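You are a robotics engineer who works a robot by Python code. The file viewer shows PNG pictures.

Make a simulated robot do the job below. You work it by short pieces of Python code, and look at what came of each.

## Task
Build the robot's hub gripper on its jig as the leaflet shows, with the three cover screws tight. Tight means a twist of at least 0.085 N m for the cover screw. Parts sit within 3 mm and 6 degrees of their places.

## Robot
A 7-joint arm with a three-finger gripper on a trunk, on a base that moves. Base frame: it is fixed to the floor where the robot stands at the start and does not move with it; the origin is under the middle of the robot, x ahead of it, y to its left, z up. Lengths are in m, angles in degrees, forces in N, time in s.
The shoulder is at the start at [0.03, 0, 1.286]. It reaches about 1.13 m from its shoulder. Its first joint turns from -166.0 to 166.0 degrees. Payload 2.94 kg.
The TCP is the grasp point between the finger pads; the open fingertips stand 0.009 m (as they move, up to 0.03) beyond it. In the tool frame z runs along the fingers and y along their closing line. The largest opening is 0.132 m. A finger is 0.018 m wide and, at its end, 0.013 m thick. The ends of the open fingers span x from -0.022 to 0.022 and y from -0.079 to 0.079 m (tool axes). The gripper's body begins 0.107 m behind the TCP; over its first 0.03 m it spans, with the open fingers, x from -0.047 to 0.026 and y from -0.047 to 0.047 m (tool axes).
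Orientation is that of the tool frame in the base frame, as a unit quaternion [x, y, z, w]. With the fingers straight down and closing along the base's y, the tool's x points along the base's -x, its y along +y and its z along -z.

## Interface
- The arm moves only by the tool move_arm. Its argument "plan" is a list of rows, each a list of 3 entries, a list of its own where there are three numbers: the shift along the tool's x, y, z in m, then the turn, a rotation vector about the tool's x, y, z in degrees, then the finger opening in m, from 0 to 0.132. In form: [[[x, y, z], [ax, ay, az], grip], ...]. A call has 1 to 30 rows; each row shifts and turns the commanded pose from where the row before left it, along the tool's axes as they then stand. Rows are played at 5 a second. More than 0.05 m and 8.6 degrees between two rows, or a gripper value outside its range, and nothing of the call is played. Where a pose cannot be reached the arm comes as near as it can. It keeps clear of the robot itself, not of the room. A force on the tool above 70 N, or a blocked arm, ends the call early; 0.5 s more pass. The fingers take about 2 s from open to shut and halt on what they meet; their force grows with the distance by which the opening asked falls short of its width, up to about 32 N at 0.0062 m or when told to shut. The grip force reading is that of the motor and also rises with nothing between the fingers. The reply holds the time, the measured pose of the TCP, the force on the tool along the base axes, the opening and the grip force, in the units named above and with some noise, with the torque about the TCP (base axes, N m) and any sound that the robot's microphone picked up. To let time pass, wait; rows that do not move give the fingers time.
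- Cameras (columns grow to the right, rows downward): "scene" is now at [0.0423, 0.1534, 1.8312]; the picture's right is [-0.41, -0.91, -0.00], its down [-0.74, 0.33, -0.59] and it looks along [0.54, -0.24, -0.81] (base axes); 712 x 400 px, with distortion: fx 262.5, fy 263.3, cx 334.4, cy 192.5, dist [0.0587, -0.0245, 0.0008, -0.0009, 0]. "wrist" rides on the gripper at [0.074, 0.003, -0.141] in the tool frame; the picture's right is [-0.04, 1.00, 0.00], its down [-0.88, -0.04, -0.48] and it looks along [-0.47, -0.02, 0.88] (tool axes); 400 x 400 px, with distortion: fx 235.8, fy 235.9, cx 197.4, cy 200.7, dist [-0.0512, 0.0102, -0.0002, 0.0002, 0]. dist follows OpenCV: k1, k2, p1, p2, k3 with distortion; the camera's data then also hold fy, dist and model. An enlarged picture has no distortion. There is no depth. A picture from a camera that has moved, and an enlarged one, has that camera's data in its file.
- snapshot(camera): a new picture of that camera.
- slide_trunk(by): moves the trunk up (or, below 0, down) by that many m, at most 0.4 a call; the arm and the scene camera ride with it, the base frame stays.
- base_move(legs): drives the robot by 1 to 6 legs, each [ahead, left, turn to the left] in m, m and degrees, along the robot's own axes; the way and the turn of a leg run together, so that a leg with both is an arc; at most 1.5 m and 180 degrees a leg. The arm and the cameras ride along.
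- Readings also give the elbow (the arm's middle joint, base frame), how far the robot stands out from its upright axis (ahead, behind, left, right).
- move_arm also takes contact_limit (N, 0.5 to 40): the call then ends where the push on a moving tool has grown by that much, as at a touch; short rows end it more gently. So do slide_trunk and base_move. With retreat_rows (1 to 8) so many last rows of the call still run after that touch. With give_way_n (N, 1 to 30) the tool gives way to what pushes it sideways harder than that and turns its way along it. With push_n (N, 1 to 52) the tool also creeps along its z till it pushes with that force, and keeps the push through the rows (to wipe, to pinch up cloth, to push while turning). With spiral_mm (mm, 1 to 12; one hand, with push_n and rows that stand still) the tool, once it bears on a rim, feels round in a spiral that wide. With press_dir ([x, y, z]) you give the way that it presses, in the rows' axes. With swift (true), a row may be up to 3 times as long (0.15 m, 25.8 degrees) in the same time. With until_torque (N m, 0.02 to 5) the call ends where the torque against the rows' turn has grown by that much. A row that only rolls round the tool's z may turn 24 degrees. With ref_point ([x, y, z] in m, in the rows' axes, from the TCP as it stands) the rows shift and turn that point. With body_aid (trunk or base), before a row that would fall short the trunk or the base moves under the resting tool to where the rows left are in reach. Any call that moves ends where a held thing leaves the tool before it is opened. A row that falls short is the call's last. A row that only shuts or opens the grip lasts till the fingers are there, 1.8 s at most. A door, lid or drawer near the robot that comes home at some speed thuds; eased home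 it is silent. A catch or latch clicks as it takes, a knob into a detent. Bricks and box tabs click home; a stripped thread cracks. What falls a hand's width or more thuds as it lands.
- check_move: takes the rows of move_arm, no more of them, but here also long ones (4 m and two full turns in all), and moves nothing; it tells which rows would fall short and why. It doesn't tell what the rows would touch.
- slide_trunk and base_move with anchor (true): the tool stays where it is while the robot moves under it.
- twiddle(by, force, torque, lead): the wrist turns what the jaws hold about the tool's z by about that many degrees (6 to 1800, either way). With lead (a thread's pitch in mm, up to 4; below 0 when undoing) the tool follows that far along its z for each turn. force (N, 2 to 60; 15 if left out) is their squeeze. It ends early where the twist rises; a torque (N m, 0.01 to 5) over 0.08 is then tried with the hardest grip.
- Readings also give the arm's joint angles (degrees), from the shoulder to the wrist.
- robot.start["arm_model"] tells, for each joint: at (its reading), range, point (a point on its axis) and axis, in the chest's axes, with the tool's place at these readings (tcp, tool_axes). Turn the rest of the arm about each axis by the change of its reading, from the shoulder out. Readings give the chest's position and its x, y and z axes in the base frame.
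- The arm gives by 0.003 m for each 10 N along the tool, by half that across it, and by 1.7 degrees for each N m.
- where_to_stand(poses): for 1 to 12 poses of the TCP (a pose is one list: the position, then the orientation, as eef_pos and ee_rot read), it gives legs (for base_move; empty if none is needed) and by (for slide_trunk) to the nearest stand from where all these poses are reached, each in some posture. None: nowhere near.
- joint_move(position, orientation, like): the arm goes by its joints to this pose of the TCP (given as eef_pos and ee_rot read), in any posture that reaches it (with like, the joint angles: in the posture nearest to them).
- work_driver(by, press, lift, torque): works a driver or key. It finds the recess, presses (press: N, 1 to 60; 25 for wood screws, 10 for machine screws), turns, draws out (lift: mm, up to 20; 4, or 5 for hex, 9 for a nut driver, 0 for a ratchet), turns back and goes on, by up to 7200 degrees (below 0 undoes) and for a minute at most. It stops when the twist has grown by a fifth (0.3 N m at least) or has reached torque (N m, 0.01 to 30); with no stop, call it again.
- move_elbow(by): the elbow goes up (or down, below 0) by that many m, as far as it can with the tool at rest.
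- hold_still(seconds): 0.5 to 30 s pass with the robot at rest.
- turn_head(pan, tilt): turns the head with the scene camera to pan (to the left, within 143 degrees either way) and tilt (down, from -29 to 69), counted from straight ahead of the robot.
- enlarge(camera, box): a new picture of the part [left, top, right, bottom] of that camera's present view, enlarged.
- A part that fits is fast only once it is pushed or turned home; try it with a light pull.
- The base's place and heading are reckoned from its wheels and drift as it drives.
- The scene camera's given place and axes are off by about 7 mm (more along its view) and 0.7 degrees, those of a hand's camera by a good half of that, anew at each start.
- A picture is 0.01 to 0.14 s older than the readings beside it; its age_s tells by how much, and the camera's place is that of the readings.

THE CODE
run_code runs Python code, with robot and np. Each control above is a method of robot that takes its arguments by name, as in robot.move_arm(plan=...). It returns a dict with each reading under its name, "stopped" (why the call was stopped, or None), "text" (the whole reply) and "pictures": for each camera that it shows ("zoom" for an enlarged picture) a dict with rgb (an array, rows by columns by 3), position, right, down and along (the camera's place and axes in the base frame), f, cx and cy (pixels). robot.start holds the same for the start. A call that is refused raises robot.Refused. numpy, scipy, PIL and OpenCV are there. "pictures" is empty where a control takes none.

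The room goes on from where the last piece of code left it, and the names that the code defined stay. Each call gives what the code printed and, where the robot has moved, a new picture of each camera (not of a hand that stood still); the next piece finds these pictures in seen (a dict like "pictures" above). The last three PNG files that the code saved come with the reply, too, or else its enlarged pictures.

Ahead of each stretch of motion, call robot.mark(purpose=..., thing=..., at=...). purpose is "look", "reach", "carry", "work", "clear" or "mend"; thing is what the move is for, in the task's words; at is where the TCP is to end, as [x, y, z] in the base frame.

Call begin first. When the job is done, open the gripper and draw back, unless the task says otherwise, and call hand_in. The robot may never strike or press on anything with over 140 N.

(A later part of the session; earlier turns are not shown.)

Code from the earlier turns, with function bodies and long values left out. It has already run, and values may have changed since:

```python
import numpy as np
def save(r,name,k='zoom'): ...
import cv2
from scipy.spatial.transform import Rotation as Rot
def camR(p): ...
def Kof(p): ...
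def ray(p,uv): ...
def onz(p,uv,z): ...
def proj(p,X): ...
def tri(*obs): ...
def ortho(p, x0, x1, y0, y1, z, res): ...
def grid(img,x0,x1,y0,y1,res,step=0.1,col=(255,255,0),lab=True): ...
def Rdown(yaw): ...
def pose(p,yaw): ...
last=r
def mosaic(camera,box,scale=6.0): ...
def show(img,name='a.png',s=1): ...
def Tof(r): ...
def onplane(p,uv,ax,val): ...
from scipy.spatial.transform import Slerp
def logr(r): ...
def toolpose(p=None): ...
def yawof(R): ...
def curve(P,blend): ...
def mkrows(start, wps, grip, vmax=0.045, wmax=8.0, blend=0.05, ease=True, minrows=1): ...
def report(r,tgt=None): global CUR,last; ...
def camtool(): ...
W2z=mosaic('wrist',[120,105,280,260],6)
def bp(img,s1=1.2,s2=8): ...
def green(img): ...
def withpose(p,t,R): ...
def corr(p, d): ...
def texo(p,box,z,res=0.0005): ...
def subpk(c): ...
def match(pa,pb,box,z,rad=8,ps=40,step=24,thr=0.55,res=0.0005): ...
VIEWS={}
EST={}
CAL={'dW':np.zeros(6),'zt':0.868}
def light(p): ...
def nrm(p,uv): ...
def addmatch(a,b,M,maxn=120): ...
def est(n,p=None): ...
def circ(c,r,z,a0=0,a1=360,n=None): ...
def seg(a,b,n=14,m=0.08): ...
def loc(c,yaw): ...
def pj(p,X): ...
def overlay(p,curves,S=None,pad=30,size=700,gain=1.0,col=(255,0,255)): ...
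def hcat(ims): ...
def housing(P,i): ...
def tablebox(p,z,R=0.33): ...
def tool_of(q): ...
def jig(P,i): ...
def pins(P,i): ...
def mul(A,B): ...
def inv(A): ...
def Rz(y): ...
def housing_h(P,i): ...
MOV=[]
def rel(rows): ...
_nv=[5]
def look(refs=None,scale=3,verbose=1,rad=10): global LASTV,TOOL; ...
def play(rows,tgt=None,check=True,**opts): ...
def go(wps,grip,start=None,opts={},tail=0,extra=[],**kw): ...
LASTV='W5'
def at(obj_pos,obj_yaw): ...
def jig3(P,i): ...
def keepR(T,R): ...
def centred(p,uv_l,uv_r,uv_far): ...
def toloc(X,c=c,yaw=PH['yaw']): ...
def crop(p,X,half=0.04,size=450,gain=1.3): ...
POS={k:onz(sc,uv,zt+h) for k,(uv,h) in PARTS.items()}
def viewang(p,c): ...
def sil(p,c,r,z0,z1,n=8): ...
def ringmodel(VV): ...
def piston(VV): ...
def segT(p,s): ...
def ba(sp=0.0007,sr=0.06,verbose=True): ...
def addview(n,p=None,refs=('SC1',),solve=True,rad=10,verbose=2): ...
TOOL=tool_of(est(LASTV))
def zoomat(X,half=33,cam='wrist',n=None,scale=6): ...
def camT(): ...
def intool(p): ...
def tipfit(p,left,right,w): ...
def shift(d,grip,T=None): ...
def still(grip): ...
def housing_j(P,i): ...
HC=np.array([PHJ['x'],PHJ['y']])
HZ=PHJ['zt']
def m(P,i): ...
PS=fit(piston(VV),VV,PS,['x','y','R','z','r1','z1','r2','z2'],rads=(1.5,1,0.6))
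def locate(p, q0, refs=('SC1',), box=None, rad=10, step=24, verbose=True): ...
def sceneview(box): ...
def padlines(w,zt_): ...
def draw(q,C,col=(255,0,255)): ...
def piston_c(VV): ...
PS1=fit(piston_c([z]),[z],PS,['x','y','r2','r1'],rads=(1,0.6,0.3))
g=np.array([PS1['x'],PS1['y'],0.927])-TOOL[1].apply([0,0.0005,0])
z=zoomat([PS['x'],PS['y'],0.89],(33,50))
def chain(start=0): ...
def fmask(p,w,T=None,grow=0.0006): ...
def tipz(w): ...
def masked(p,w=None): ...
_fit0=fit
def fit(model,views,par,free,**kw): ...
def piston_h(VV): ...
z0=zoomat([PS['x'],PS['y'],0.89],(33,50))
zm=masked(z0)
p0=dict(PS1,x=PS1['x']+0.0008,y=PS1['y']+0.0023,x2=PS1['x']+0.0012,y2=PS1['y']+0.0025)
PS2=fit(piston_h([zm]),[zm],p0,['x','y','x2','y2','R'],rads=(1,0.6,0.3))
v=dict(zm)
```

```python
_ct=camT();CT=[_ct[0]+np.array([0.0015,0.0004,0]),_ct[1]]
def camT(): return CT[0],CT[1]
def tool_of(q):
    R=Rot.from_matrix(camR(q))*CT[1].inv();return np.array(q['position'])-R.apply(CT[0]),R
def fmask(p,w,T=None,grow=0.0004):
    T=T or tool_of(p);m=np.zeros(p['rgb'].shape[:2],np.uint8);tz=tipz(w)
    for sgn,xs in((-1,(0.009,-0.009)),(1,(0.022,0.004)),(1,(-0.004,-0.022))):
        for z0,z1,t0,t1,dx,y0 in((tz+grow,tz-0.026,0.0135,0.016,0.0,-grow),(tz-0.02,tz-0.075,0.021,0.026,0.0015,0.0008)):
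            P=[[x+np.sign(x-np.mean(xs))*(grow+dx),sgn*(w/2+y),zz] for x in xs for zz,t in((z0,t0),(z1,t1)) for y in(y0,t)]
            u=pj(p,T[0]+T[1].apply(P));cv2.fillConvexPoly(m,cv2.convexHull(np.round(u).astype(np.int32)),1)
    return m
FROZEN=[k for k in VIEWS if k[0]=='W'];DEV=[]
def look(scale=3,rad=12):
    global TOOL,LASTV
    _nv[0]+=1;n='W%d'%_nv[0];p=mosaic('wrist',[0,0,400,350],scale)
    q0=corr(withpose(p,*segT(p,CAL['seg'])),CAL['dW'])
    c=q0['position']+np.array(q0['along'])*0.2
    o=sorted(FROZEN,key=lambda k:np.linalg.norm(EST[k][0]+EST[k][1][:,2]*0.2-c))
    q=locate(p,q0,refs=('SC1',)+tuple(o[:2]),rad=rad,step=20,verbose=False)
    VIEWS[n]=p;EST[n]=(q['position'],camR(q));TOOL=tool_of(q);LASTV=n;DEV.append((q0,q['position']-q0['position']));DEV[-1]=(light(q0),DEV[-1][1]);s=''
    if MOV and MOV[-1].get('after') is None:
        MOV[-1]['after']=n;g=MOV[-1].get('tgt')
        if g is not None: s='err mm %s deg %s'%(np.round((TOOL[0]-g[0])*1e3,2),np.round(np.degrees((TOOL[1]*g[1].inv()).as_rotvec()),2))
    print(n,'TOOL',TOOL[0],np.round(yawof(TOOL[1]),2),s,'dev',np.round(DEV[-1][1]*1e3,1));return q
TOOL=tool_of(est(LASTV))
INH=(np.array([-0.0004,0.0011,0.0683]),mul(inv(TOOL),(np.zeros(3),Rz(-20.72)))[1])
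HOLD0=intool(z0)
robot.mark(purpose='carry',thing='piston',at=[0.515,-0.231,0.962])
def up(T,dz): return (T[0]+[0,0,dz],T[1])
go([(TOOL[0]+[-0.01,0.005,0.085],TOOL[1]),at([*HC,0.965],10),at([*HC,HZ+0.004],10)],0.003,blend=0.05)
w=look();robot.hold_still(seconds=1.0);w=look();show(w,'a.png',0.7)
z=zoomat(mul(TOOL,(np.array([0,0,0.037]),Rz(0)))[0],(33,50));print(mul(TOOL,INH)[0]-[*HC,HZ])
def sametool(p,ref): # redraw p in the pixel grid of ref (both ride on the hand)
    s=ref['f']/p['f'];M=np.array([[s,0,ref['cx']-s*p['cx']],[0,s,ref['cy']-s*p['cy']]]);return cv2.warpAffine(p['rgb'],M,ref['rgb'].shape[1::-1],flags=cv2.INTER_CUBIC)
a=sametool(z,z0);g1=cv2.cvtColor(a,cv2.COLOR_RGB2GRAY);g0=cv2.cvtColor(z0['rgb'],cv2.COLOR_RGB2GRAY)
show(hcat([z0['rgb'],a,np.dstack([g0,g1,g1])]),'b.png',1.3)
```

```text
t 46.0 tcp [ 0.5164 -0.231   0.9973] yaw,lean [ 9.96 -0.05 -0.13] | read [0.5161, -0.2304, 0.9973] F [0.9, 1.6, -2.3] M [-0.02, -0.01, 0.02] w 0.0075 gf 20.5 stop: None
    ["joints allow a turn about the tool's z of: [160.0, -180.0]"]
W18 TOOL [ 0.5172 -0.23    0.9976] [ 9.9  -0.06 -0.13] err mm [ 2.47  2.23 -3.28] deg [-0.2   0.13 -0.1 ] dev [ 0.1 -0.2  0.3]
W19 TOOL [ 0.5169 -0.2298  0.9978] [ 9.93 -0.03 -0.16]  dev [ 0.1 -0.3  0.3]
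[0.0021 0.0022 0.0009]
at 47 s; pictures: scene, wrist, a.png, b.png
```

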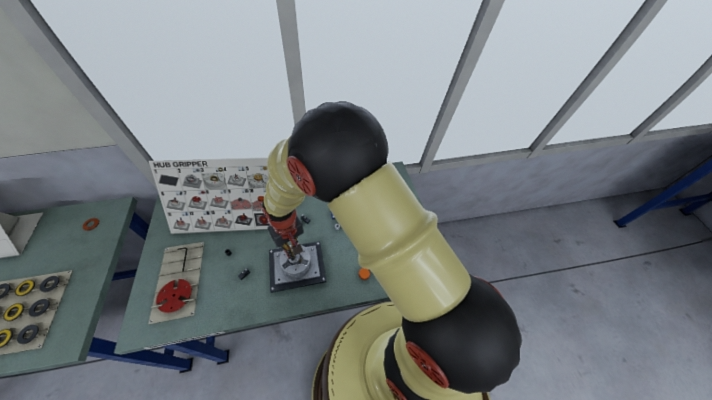

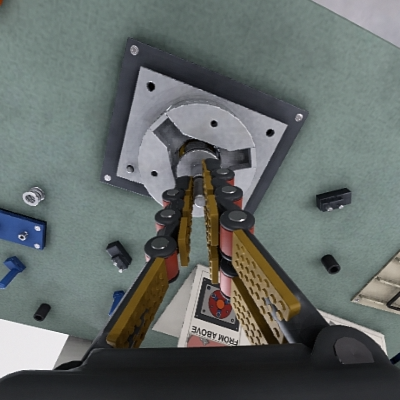

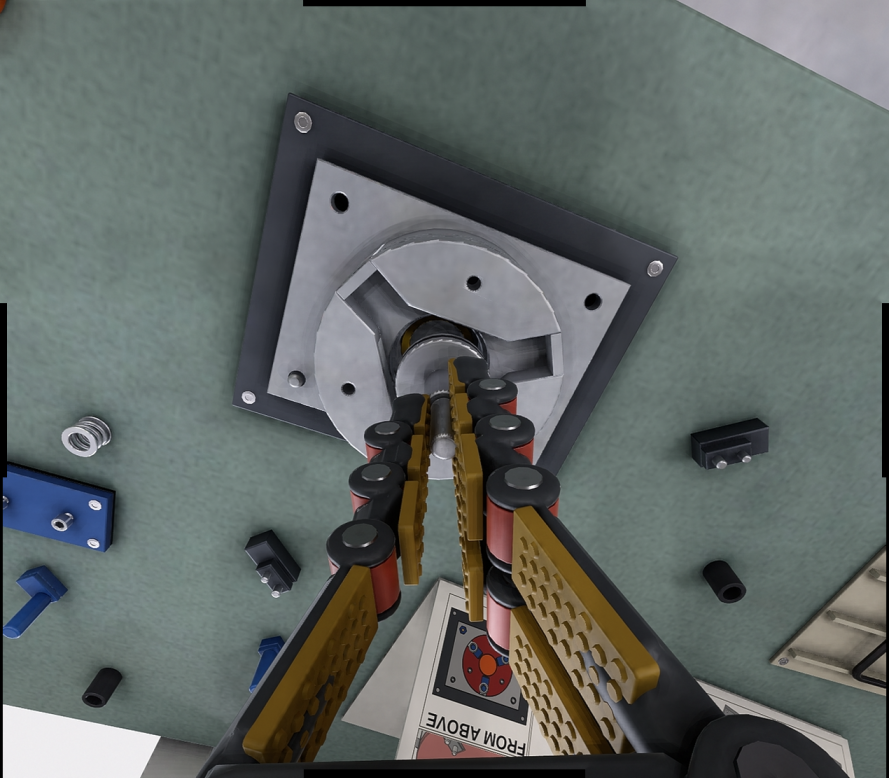

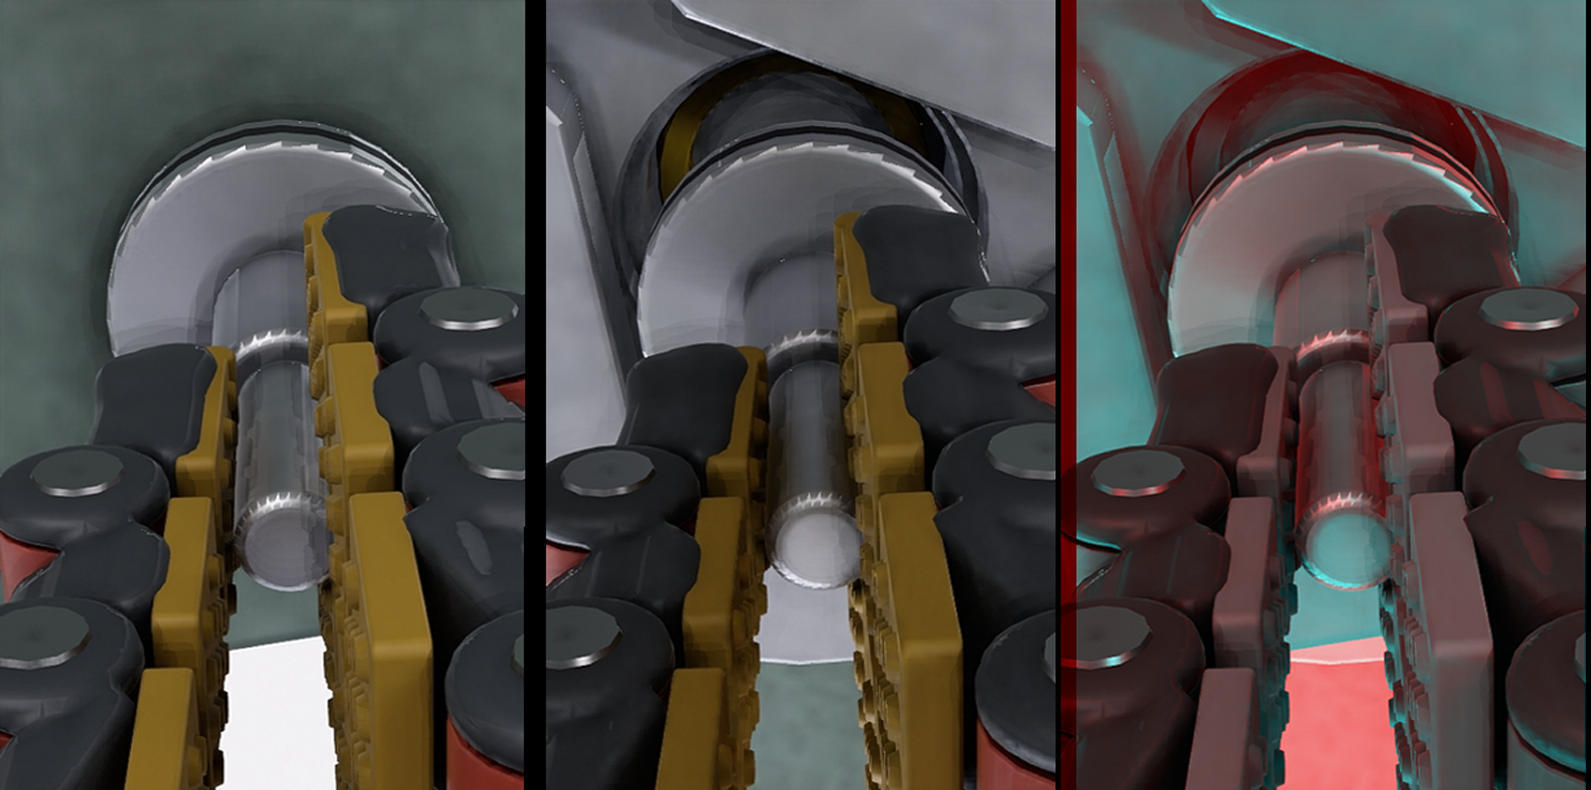

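```python
def objto(p): # tool pose, same turn as now, that puts the held thing's base point at p
    return (TOOL[0]+np.array(p)-mul(TOOL,INH)[0],TOOL[1])
go([objto([*HC,HZ-0.004]),objto([*HC,HZ-0.019])],0.003,vmax=0.004,blend=0.002)
w=look();print(mul(TOOL,INH)[0]-[*HC,HZ]);show(zoomat([*HC,HZ-0.01],(40,40)),'a.png',1.6)
```

```text
t 48.6 tcp [ 0.5133 -0.234   0.9797] yaw,lean [ 9.94 -0.11 -0.2 ] | read [0.5126, -0.2333, 0.9788] F [0.0, 0.5, -0.4] M [0.02, 0.02, -0.02] w 0.0075 gf 20.4 stop: None
    ["joints allow a turn about the tool's z of: [160.0, -180.0]"]
W20 TOOL [ 0.5137 -0.2329  0.9789] [ 9.93 -0.05 -0.17] err mm [-1.12 -0.92  1.1 ] deg [-0.01  0.03 -0.  ] dev [-0.5 -0.2 -0.9]
[-0.0012 -0.0009 -0.0179]
at 49 s; pictures: scene, wrist, a.png
```

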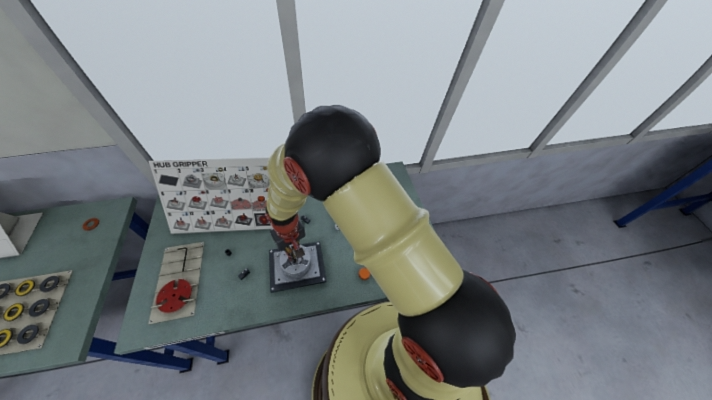

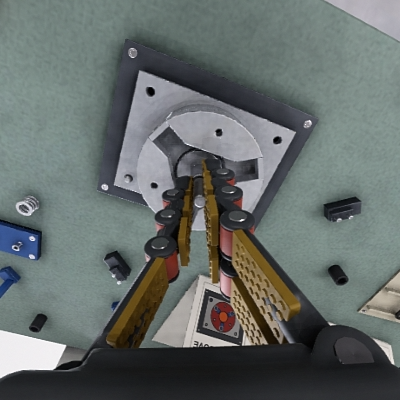

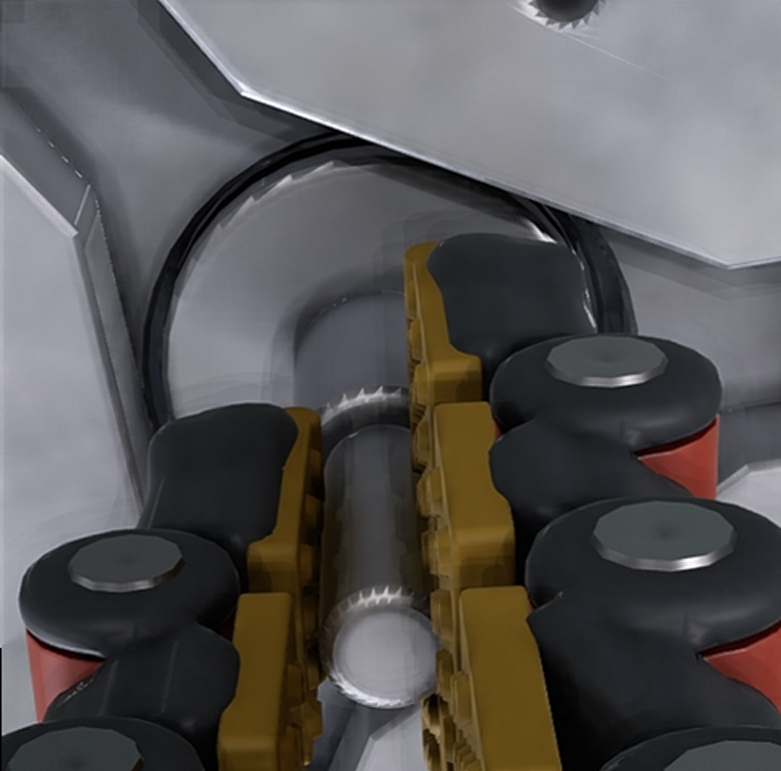

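```python
def trimto(p,gain=0.8):
    o=mul(TOOL,INH)[0];d=np.array(p)-o;d[:2]*=gain;return (TOOL[0]+d,TOOL[1])
go([trimto([*HC,HZ-0.020]),trimto([*HC,HZ-0.037])],0.003,vmax=0.0016,blend=0.001,ease=False,opts=dict(contact_limit=6))
w=look();print(mul(TOOL,INH)[0]-[*HC,HZ]);show(zoomat([*HC,HZ-0.01],(40,40)),'a.png',1.6)
```

```text
t 51.5 tcp [ 0.5154 -0.2329  0.962 ] yaw,lean [ 9.96  0.22 -0.07] | read [0.5137, -0.2326, 0.9612] F [1.8, 0.4, 3.4] M [0.06, 0.02, -0.04] w 0.0075 gf 20.8 stop: None
    ["joints allow a turn about the tool's z of: [160.0, -180.0]"]
W21 TOOL [ 0.515  -0.232   0.9619] [ 9.93  0.21 -0.07] err mm [0.36 0.18 2.02] deg [ 0.1  -0.26 -0.  ] dev [-1.1 -0.2 -0.1]
[ 0.0004  0.0001 -0.035 ]
at 52 s; pictures: scene, wrist, a.png
```

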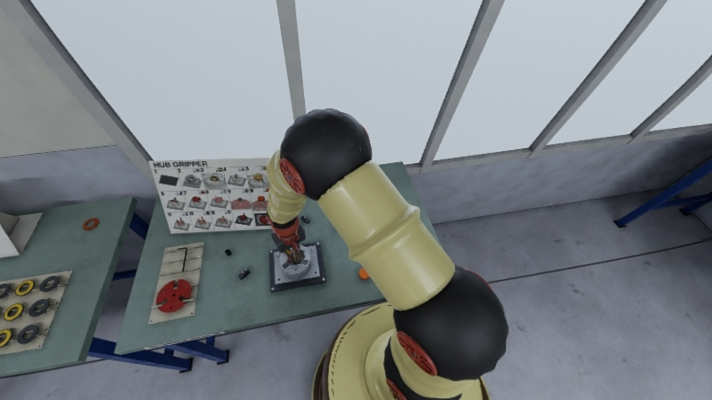

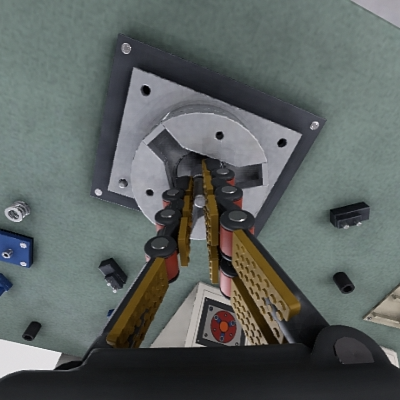

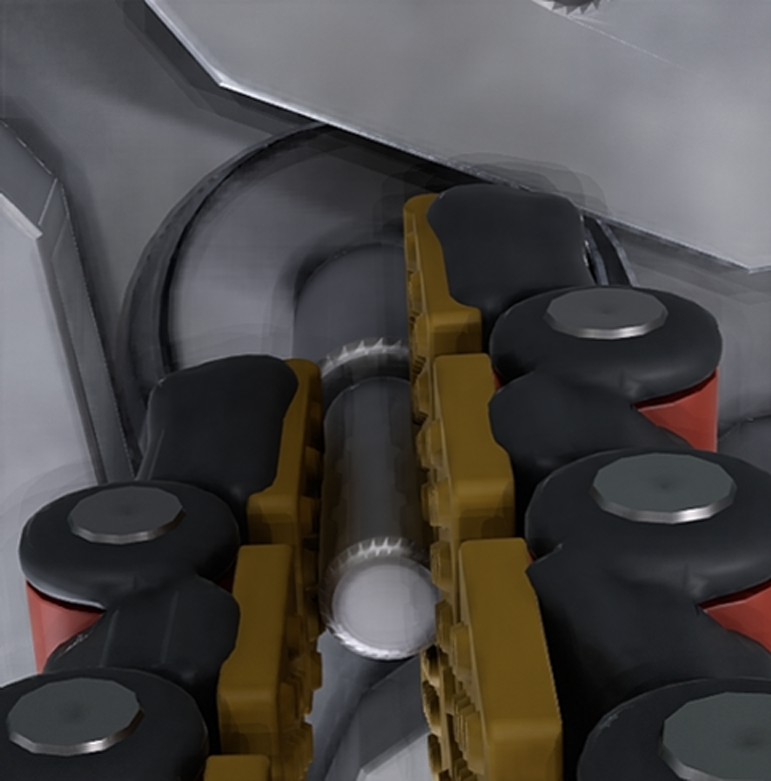

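```python
zt=CAL['zt']
VV=[est('W2',W2z),est('SC1'),est('W5')]
WS=fit(ringmodel(VV),VV,dict(x=0.528,y=-0.6643,R=0.022,r=0.0085,z=zt+0.007,z0=zt),['x','y','R','r','z'],rads=(2,1,0.6))
show(hcat([overlay(p,ringmodel(VV)(WS,i),size=450,pad=10) for i,p in enumerate(VV)]),'a.png')
rowsimg=[]
for k,ns in(('jawA',('SC1','W5','W10','W16')),('jawB',('SC1','W6','W9','W13')),('jawC',('SC1','W13','W14','W21'))):
    rowsimg.append(hcat([crop(est(n),POS[k],0.035,380,2.0)['rgb'] for n in ns]))
show(np.vstack(rowsimg),'b.png')
```

```text
{'x': 0.52826, 'y': -0.66379, 'R': 0.02264, 'r': 0.00816, 'z': 0.86647} n 389 / 390 med px 0.23
at 52 s; pictures: a.png, b.png
```

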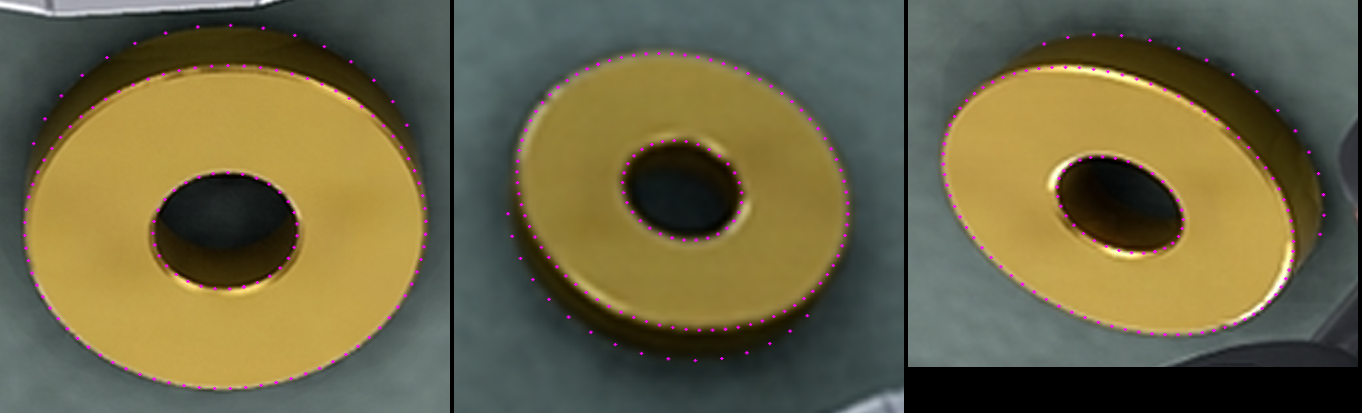

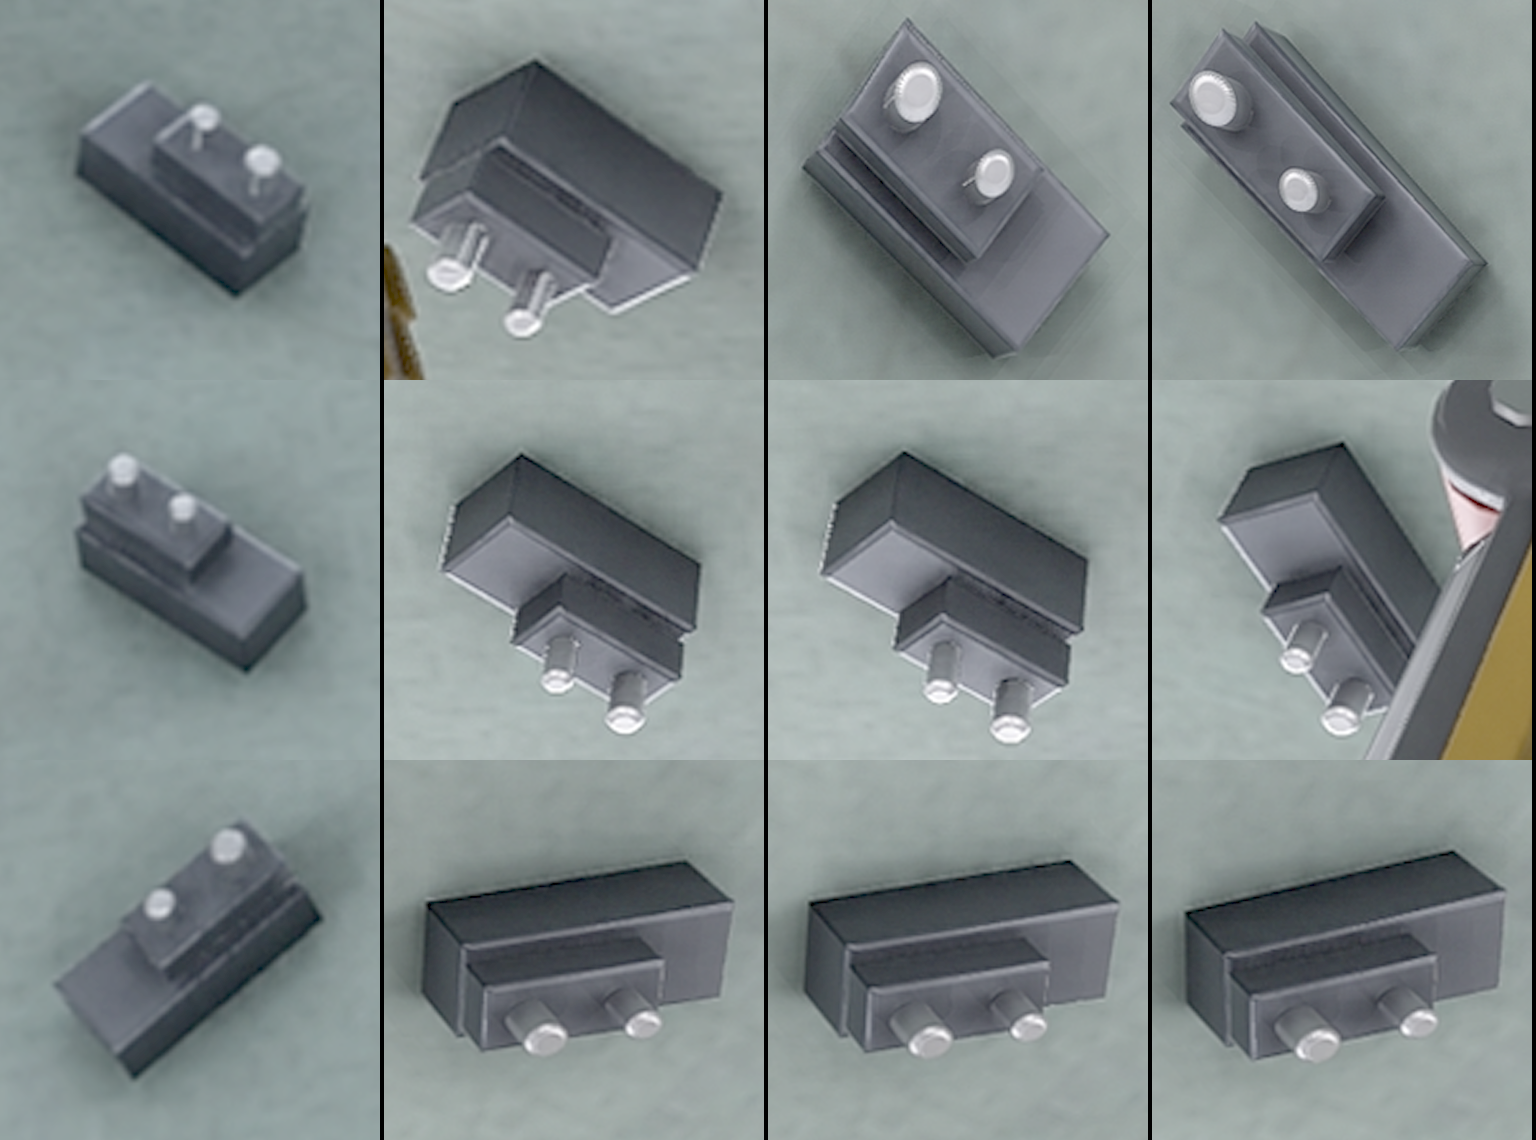

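```python
robot.mark(purpose='clear',thing='piston',at=(TOOL[0]+[0,0,0.05]).tolist())
play([still(0.022)]);MOV[-1]['after']=None;w=look()
z=zoomat([*HC,0.935],(33,45))
def rodm(P,i):
    c=(P['x'],P['y']);a=viewang(z,c);c2=(P['x2'],P['y2'])
    return [circ(c,PS1['r1'],P['z1'],a-100,a+100),circ(c2,PS1['r2'],P['z2'],a+80,a+280)]+sil(z,c2,PS1['r2'],P['z2']-0.012,P['z2']-0.002,14)+sil(z,c,PS1['r1'],P['z1']-0.02,P['z1']-0.002)
dz=0.8936-CAL['zt']
RP=fit(rodm,[masked(z)],dict(x=HC[0],y=HC[1],x2=HC[0],y2=HC[1],z1=PS1['z1']+dz,z2=PS1['z2']+dz),['x','y','x2','y2'],rads=(1,0.6,0.3));print(HC)
show(overlay(z,fit.curves(0),S=1.6,pad=100),'a.png')
g=np.array([WS['x'],WS['y'],0.8914]);Rg=Rdown(-30)
robot.mark(purpose='reach',thing='brass washer',at=g.tolist())
go([(TOOL[0]+[0,0,0.055],TOOL[1]),(g+[0,0.03,0.09],Rg),(g+[0,0,0.03],Rg),(g+[0,0,0.005],Rg)],[0.022,0.06,0.06,0.06],blend=0.03)
w=look();show(zoomat([WS['x'],WS['y'],0.865],(55,35)),'b.png',1.4)
```

```text
t 52.8 tcp [ 0.5147 -0.2339  0.9622] yaw,lean [ 9.84 -0.08 -0.13] | read [0.5137, -0.233, 0.9609] F [0.2, 0.4, 0.1] M [0.02, 0.02, 0.0] w 0.0218 gf 0.0 stop: None
    ['mean force: [-0.06, 0.33, -0.21]', "joints allow a turn about the tool's z of: [160.0, -180.0]"]
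W22 TOOL [ 0.515  -0.2323  0.9615] [ 9.93 -0.13 -0.17]  dev [-0.4  0.5 -0.7]
{'x': 0.5153, 'y': -0.23111, 'x2': 0.51529, 'y2': -0.2309} n 74 / 76 med px 0.54
[ 0.515 -0.231]
t 56.8 tcp [ 0.527  -0.6659  0.8953] yaw,lean [-30.05   0.15  -0.03] | read [0.5269, -0.6661, 0.8952] F [0.4, 0.5, -0.2] M [0.0, -0.01, -0.04] w 0.0596 gf 0.0 stop: None
    ["joints allow a turn about the tool's z of: [170.0, -160.0]"]
W23 TOOL [ 0.5281 -0.6656  0.8956] [-30.     0.17  -0.02] err mm [-0.18 -1.78 -0.76] deg [-0.02 -0.17  0.  ] dev [0.8 0.  0.2]
at 57 s; pictures: scene, wrist, a.png, b.png
```

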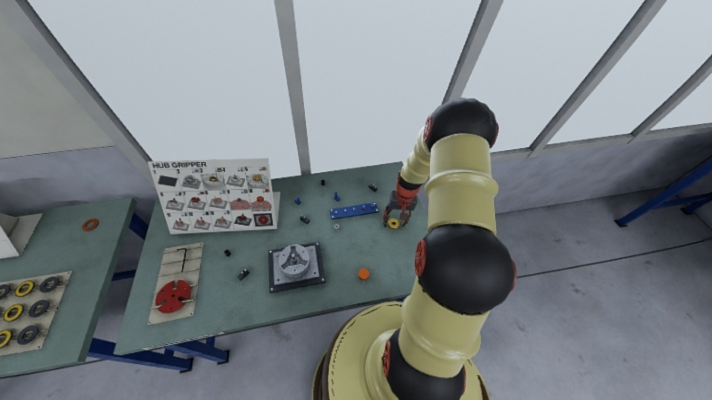

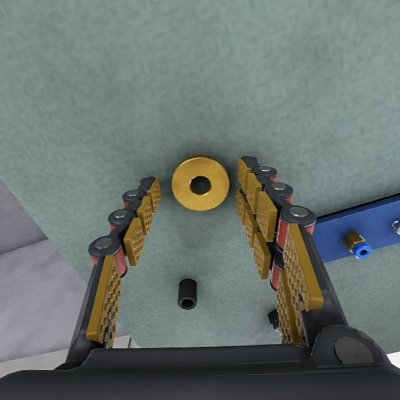

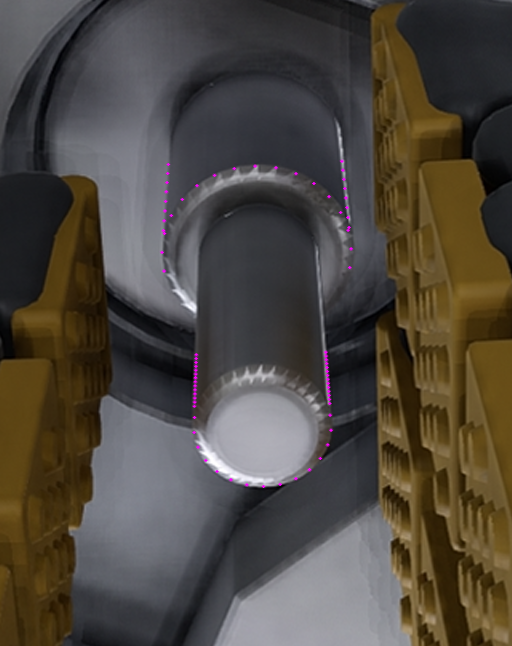

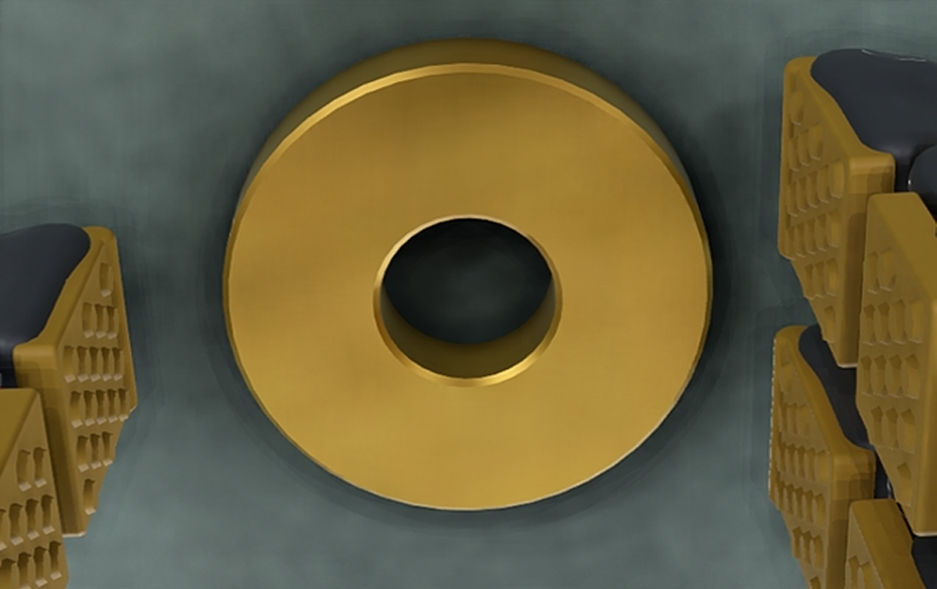

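```python
z=zoomat([WS['x'],WS['y'],0.865],(55,35));WS1=fit(ringmodel([z]),[masked(z)],WS,['x','y','R','r'],rads=(1,0.6,0.3))
g=np.array([WS1['x'],WS1['y'],0.8910]);d=g-TOOL[0];d[:2]*=0.6
play([shift(d/2,0.054),shift(d/2,0.054),still(0.040)],(g,TOOL[1]))
w=look();z0=zoomat([WS['x'],WS['y'],0.865],(45,35));zm=masked(z0)
WS2=fit(ringmodel([zm]),[zm],WS1,['x','y'],rads=(1.5,0.6,0.3))
INH=mul(inv(TOOL),(np.array([WS2['x'],WS2['y'],CAL['zt']]),Rz(-30)));print('in hand',INH[0]);show(overlay(z0,fit.curves(0),S=1.6,pad=100),'a.png')
```

```text
{'x': 0.52821, 'y': -0.66382, 'R': 0.02271, 'r': 0.00816} n 123 / 123 med px 0.15
t 59.1 tcp [ 0.5275 -0.6639  0.8901] yaw,lean [-29.99   0.11   0.1 ] | read [0.527, -0.6636, 0.8904] F [-0.3, 1.1, 0.1] M [0.01, 0.01, -0.02] w 0.0446 gf 19.0 stop: None
    ["joints allow a turn about the tool's z of: [170.0, -160.0]"]
W24 TOOL [ 0.5288 -0.6645  0.8907] [-29.99   0.13   0.07] err mm [ 0.56 -0.72 -0.29] deg [0.09 0.04 0.01] dev [ 1.  -0.8  0.5]
{'x': 0.52822, 'y': -0.66415} n 107 / 107 med px 0.13
in hand [ 0.0007 -0.      0.0321]
at 59 s; pictures: scene, wrist, a.png
```

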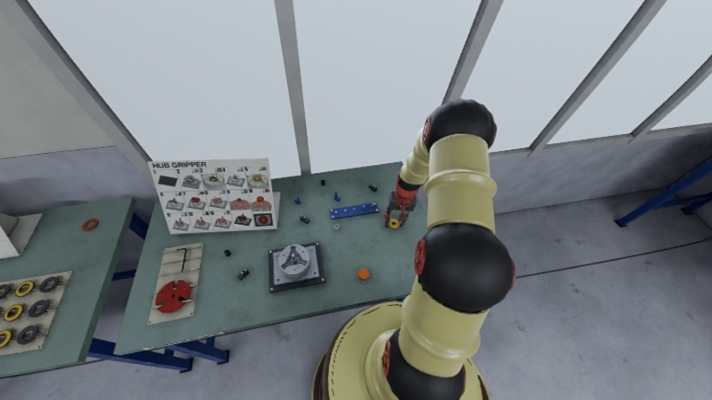

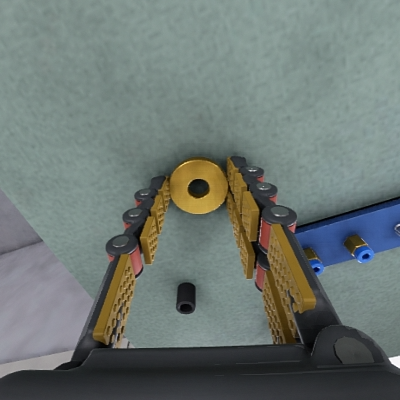

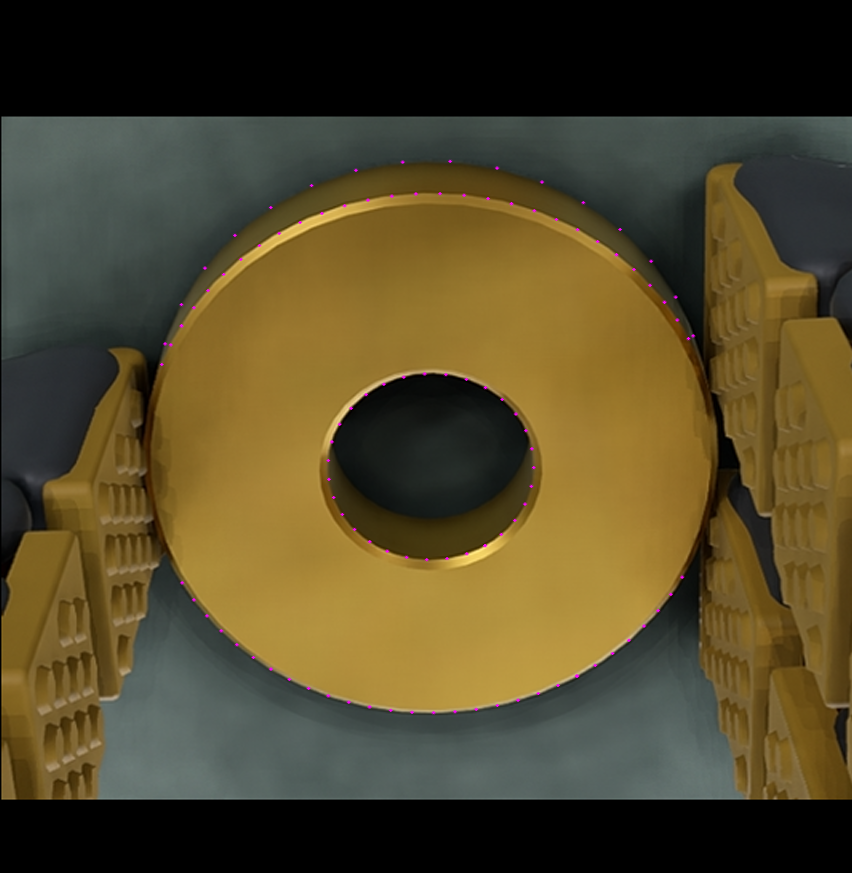

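```python
RC=np.array([0.5152,-0.2310])
robot.mark(purpose='carry',thing='brass washer',at=[0.5152,-0.231,0.958])
go([(TOOL[0]+[0,0.01,0.10],TOOL[1]),at([*RC,0.99],5),at([*RC,0.964],5)],0.040,blend=0.05)
w=look();print(mul(TOOL,INH)[0]-[*RC,HZ])
def cmp_hold(z0,X=None,half=(45,35)):
    z=zoomat(mul(TOOL,mul(inv(tool_of(z0)),(onz(z0,(z0['rgb'].shape[1]/2,z0['rgb'].shape[0]/2),tool_of(z0)[0][2]-0.028),Rz(0))))[0],half)
    a=sametool(z,z0);g1=cv2.cvtColor(a,cv2.COLOR_RGB2GRAY);g0=cv2.cvtColor(z0['rgb'],cv2.COLOR_RGB2GRAY)
    show(hcat([a,np.dstack([g0,g1,g1])]),'b.png',1.4);return z
z=cmp_hold(z0)
```

```text
t 62.9 tcp [ 0.5124 -0.2286  0.9956] yaw,lean [4.96 0.14 0.29] | read [0.5124, -0.2282, 0.9967] F [0.9, 0.0, 0.3] M [0.0, -0.02, -0.01] w 0.0446 gf 19.0 stop: None
    ["joints allow a turn about the tool's z of: [160.0, -180.0]"]
W25 TOOL [ 0.513  -0.2275  0.9965] [4.93 0.13 0.24] err mm [-2.87  3.49  0.39] deg [ 0.11 -0.06 -0.08] dev [-0.2  0.2  0.9]
[-0.0028  0.0036  0.0358]
at 63 s; pictures: scene, wrist, b.png
```

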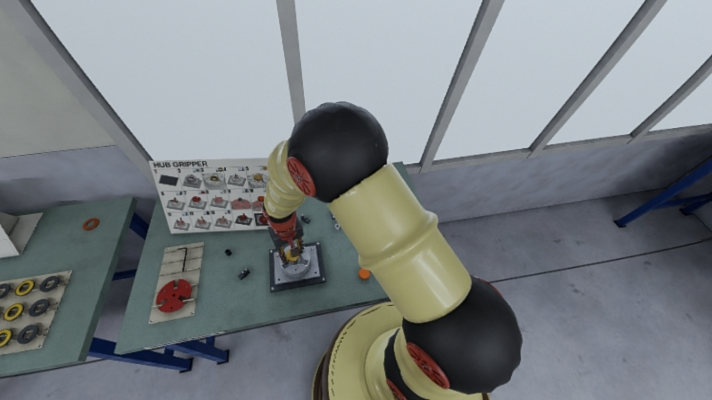

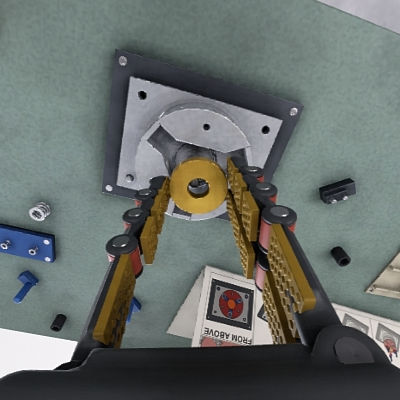

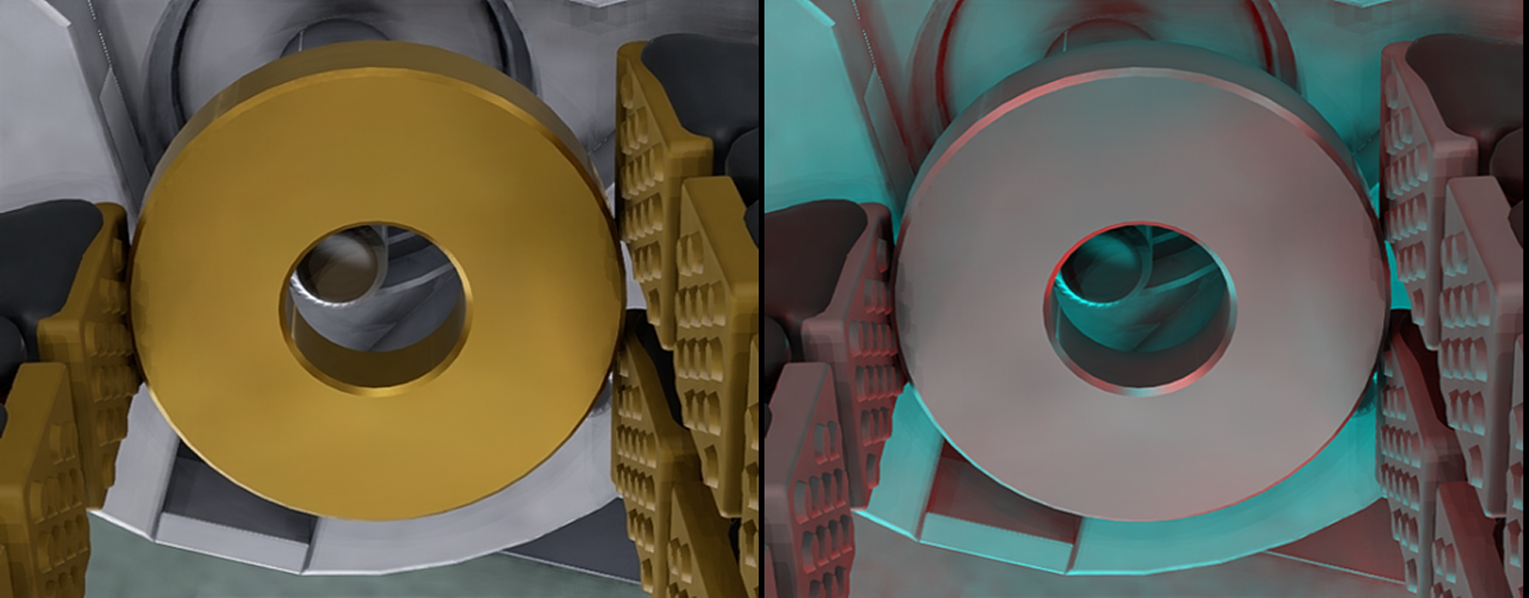

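```python
def chainfit(verbose=True):
    ms=MOV[6:];C=(np.zeros(3),Rot.identity());data=[];segi=0
    for m in ms:
        R0=C;C=mul(C,m['rel'])
        if m['stopped']: segi+=1
        if m.get('after') in EST: data.append((m,C,tool_of(est(m['after'])),segi))
    R0=Rot.concatenate([A[1]*C[1].inv() for m,C,A,s in data]).mean()
    E=np.array([A[0]-R0.apply(C[0]) for m,C,A,s in data]);S=np.array([d[3] for d in data])
    for s in set(S): E[S==s]-=np.median(E[S==s],0)
    if verbose:
        for (m,C,A,s),e in zip(data,E):
            r=A[0][:2]-[0.084,-0.3676];az=np.arctan2(r[1],r[0]);er=Rz(-np.degrees(az)).apply(e)
            print(m['after'],s,'rad,tan,z',np.round(er*1e3,2),'rot',np.round(np.degrees((A[1]*(R0*C[1]).inv()).as_rotvec()),2),'r %.2f az %.0f'%(np.hypot(*r),np.degrees(az)),'len %.3f'%np.linalg.norm(m['rel'][0]),m['q'])
    return R0,C
chainfit();
```

```text
W11 0 rad,tan,z [-0.59 -0.35  0.19] rot [ 0.01 -0.12 -0.09] r 0.82 az -31 len 0.076 [30.6, 69.2, 14.7, 37.2, 0.1, 58.4, 0.3]
W12 0 rad,tan,z [ 0.16 -0.26  0.  ] rot [ 0.16  0.08 -0.1 ] r 0.82 az -31 len 0.002 [30.6, 70.6, 13.8, 36.0, 0.2, 59.5, 0.3]
W13 0 rad,tan,z [ 1.06 -0.2  -0.79] rot [ 0.09  0.04 -0.17] r 0.45 az 17 len 0.625 [-17.4, 9.6, 44.7, 102.4, 0.0, 23.1, 2.5]
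W14 1 rad,tan,z [ 0.81  0.94 -1.03] rot [ 0.13  0.03 -0.12] r 0.45 az 18 len 0.014 [-17.5, 10.5, 45.2, 101.9, 0.2, 22.2, 2.4]
W15 1 rad,tan,z [-0.15  0.3  -0.68] rot [ 0.07  0.05 -0.15] r 0.45 az 18 len 0.000 [-17.5, 10.4, 45.2, 102.0, 0.0, 22.2, 2.5]
W16 1 rad,tan,z [ 1.05 -2.99  0.15] rot [ 0.01 -0.08  0.14] r 0.80 az -21 len 0.526 [20.9, 61.0, 18.2, 44.1, 0.0, 56.3, -0.4]
W17 1 rad,tan,z [-0.03 -0.67 -0.01] rot [ 0.1  -0.05  0.14] r 0.80 az -21 len 0.003 [20.7, 60.4, 18.7, 44.8, 0.1, 55.6, -0.2]
W18 1 rad,tan,z [ 1.32  0.35 -2.82] rot [-0.1   0.08  0.04] r 0.45 az 18 len 0.528 [-17.6, 6.8, 43.3, 103.4, -0.2, 26.3, 7.8]
W20 1 rad,tan,z [-0.27  0.09 -1.52] rot [-0.13  0.07  0.06] r 0.45 az 17 len 0.020 [-17.4, 8.2, 44.6, 103.0, -0.3, 24.0, 7.6]
W21 1 rad,tan,z [0.08 0.11 0.49] rot [-0.03 -0.19  0.06] r 0.45 az 17 len 0.019 [-17.5, 10.0, 45.5, 102.0, -0.3, 22.0, 7.7]
W22 1 rad,tan,z [-0.06 -0.2   0.16] rot [-0.13  0.14  0.06] r 0.45 az 17 len 0.000 [-17.4, 10.2, 45.4, 101.8, -0.3, 22.4, 7.6]
W23 1 rad,tan,z [ 1.28 -1.7   0.37] rot [-0.15 -0.02  0.06] r 0.53 az -34 len 0.437 [34.1, 26.0, 43.3, 86.8, 0.3, 23.5, -4.5]
W24 1 rad,tan,z [ 1.8  -1.39  0.08] rot [-0.06  0.02  0.07] r 0.53 az -34 len 0.005 [34.0, 26.5, 43.4, 86.5, 0.4, 23.2, -4.5]
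W25 1 rad,tan,z [-2.07  2.19  0.  ] rot [ 0.04 -0.04 -0.01] r 0.45 az 18 len 0.446 [-18.0, 6.6, 43.3, 104.0, 0.4, 25.6, 12.4]
at 63 s; pictures: none, as the robot has not moved
```

```python
CH0=[6]
def predstart(verbose=False):
    # where the hand is expected to stand if the next call asked for no shift
    ms=MOV[CH0[0]:];C=(np.zeros(3),Rot.identity());data=[]
    for m in ms:
        C=mul(C,m['rel']);data.append((m,C,tool_of(est(m['after'])) if m.get('after') in EST else None))
    k0=max([0]+[i for i,d in enumerate(data) if d[0].get('rebase')])
    use=[(C_,A) for m,C_,A in data[k0:] if A is not None and not m.get('loaded')][-12:] or [(data[-1][1],TOOL)]
    R0=Rot.concatenate([A[1]*C_[1].inv() for C_,A in use]).mean()
    b=None;P=np.zeros(3);res=np.zeros(3);rho=0
    for m,C_,A in data[k0:]:
        L=np.linalg.norm(m['rel'][0]);P=P+(0.0015*L)**2+0.00015**2
        if m['stopped'] or m['opts'].get('push_n'): P=P+np.array([0.0005,0.0005,0.02])**2
        if A is None: res=res*0.5;continue
        e=A[0]-R0.apply(C_[0]);Rn=np.full(3,(0.0015 if L>0.06 else 0.0006)**2)
        if m.get('loaded'): Rn=np.array([0.001,0.001,0.003])**2
        if b is None: b=e;P=Rn.copy()
        else: K=P/(P+Rn);b=b+K*(e-b);P=P*(1-K)
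        res=e-b;rho=0.3 if L>0.06 else 0.6
    out=(R0.apply(C[0])+b+rho*res,R0*C[1])
    if verbose: print('pred-now mm',np.round((out[0]-TOOL[0])*1e3,2),np.round(np.degrees((out[1]*TOOL[1].inv()).as_rotvec()),2))
    return out
def mkrows(start,wps,grip,vmax=0.045,wmax=8.0,blend=0.05,ease=True,minrows=1):
    P=[start[0]]+[w[0] for w in wps];Rs=Rot.concatenate([start[1]]+[w[1] for w in wps])
    u,X=curve(P,blend);sl=Slerp(np.arange(len(P)),Rs);RR=sl(u)
    dl=np.linalg.norm(np.diff(X,axis=0),axis=1)/vmax;da=np.degrees((RR[:-1].inv()*RR[1:]).magnitude())/wmax
    s=np.r_[0,np.cumsum(np.maximum(np.maximum(dl,da),1e-9))];S=s[-1]
    if ease and S>3.2:
        head=[0.3,0.7];tail=[0.75,0.5,0.3,0.15,0.06];w=np.array(head+[1.]*int(np.ceil(S-sum(head)-sum(tail)))+tail)
    elif ease and S>1: w=np.array([0.6]+[1.]*int(np.ceil(max(0,S-1.5)))+[0.6,0.3])
    else: w=np.ones(max(minrows,int(np.ceil(S))))
    ss=np.cumsum(w)/w.sum()*S;uu=np.interp(ss,s,u).clip(0,len(P)-1)
    rows=[];p,R=np.array(start[0],float),start[1]
    for x in uu:
        pn=np.array([np.interp(x,u,X[:,k]) for k in range(3)]);Rn=sl(x)
        g=grip[min(int(x-1e-9),len(grip)-1)] if hasattr(grip,'__len__') else grip
        rows.append([R.inv().apply(pn-p).tolist(),np.degrees((R.inv()*Rn).as_rotvec()).tolist(),float(g)]);p,R=pn,Rn
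    return rows
def go(wps,grip,start=None,opts={},tail=0,extra=[],**kw):
    st=start or predstart(True);wps=[(np.array(p,float),st[1] if R is None else R) for p,R in wps]
    rows=mkrows(st,wps,grip,**kw);rows+=[[[0,0,0],[0,0,0],rows[-1][2]]]*tail+extra
    return play(rows,wps[-1],**opts)
def objto(p): return (TOOL[0]+np.array(p)-mul(TOOL,INH)[0],None)
for m in MOV:
    if m.get('after') in('W21',): m['loaded']=True
go([objto([*RC,0.960]),objto([*RC,HZ+0.002])],0.040,vmax=0.006,blend=0.002)
w=look();print(mul(TOOL,INH)[0]-[*RC,HZ]);z=cmp_hold(z0)
```

```text
pred-now mm [ 1.66 -1.56 -0.06] [-0.04  0.07  0.01]
t 65.8 tcp [ 0.5171 -0.2329  0.961 ] yaw,lean [4.97 0.12 0.2 ] | read [0.5158, -0.2321, 0.962] F [-0.7, -0.9, -0.9] M [0.01, 0.0, 0.0] w 0.0446 gf 18.5 stop: None
    ["joints allow a turn about the tool's z of: [160.0, -180.0]"]
W26 TOOL [ 0.5169 -0.2314  0.9608] [4.97 0.13 0.19] err mm [ 1.03 -0.38 -1.86] deg [-0.   -0.07  0.03] dev [-1.   0.6 -0.2]
[ 0.001  -0.0004  0.0001]
at 66 s; pictures: scene, wrist, b.png
```

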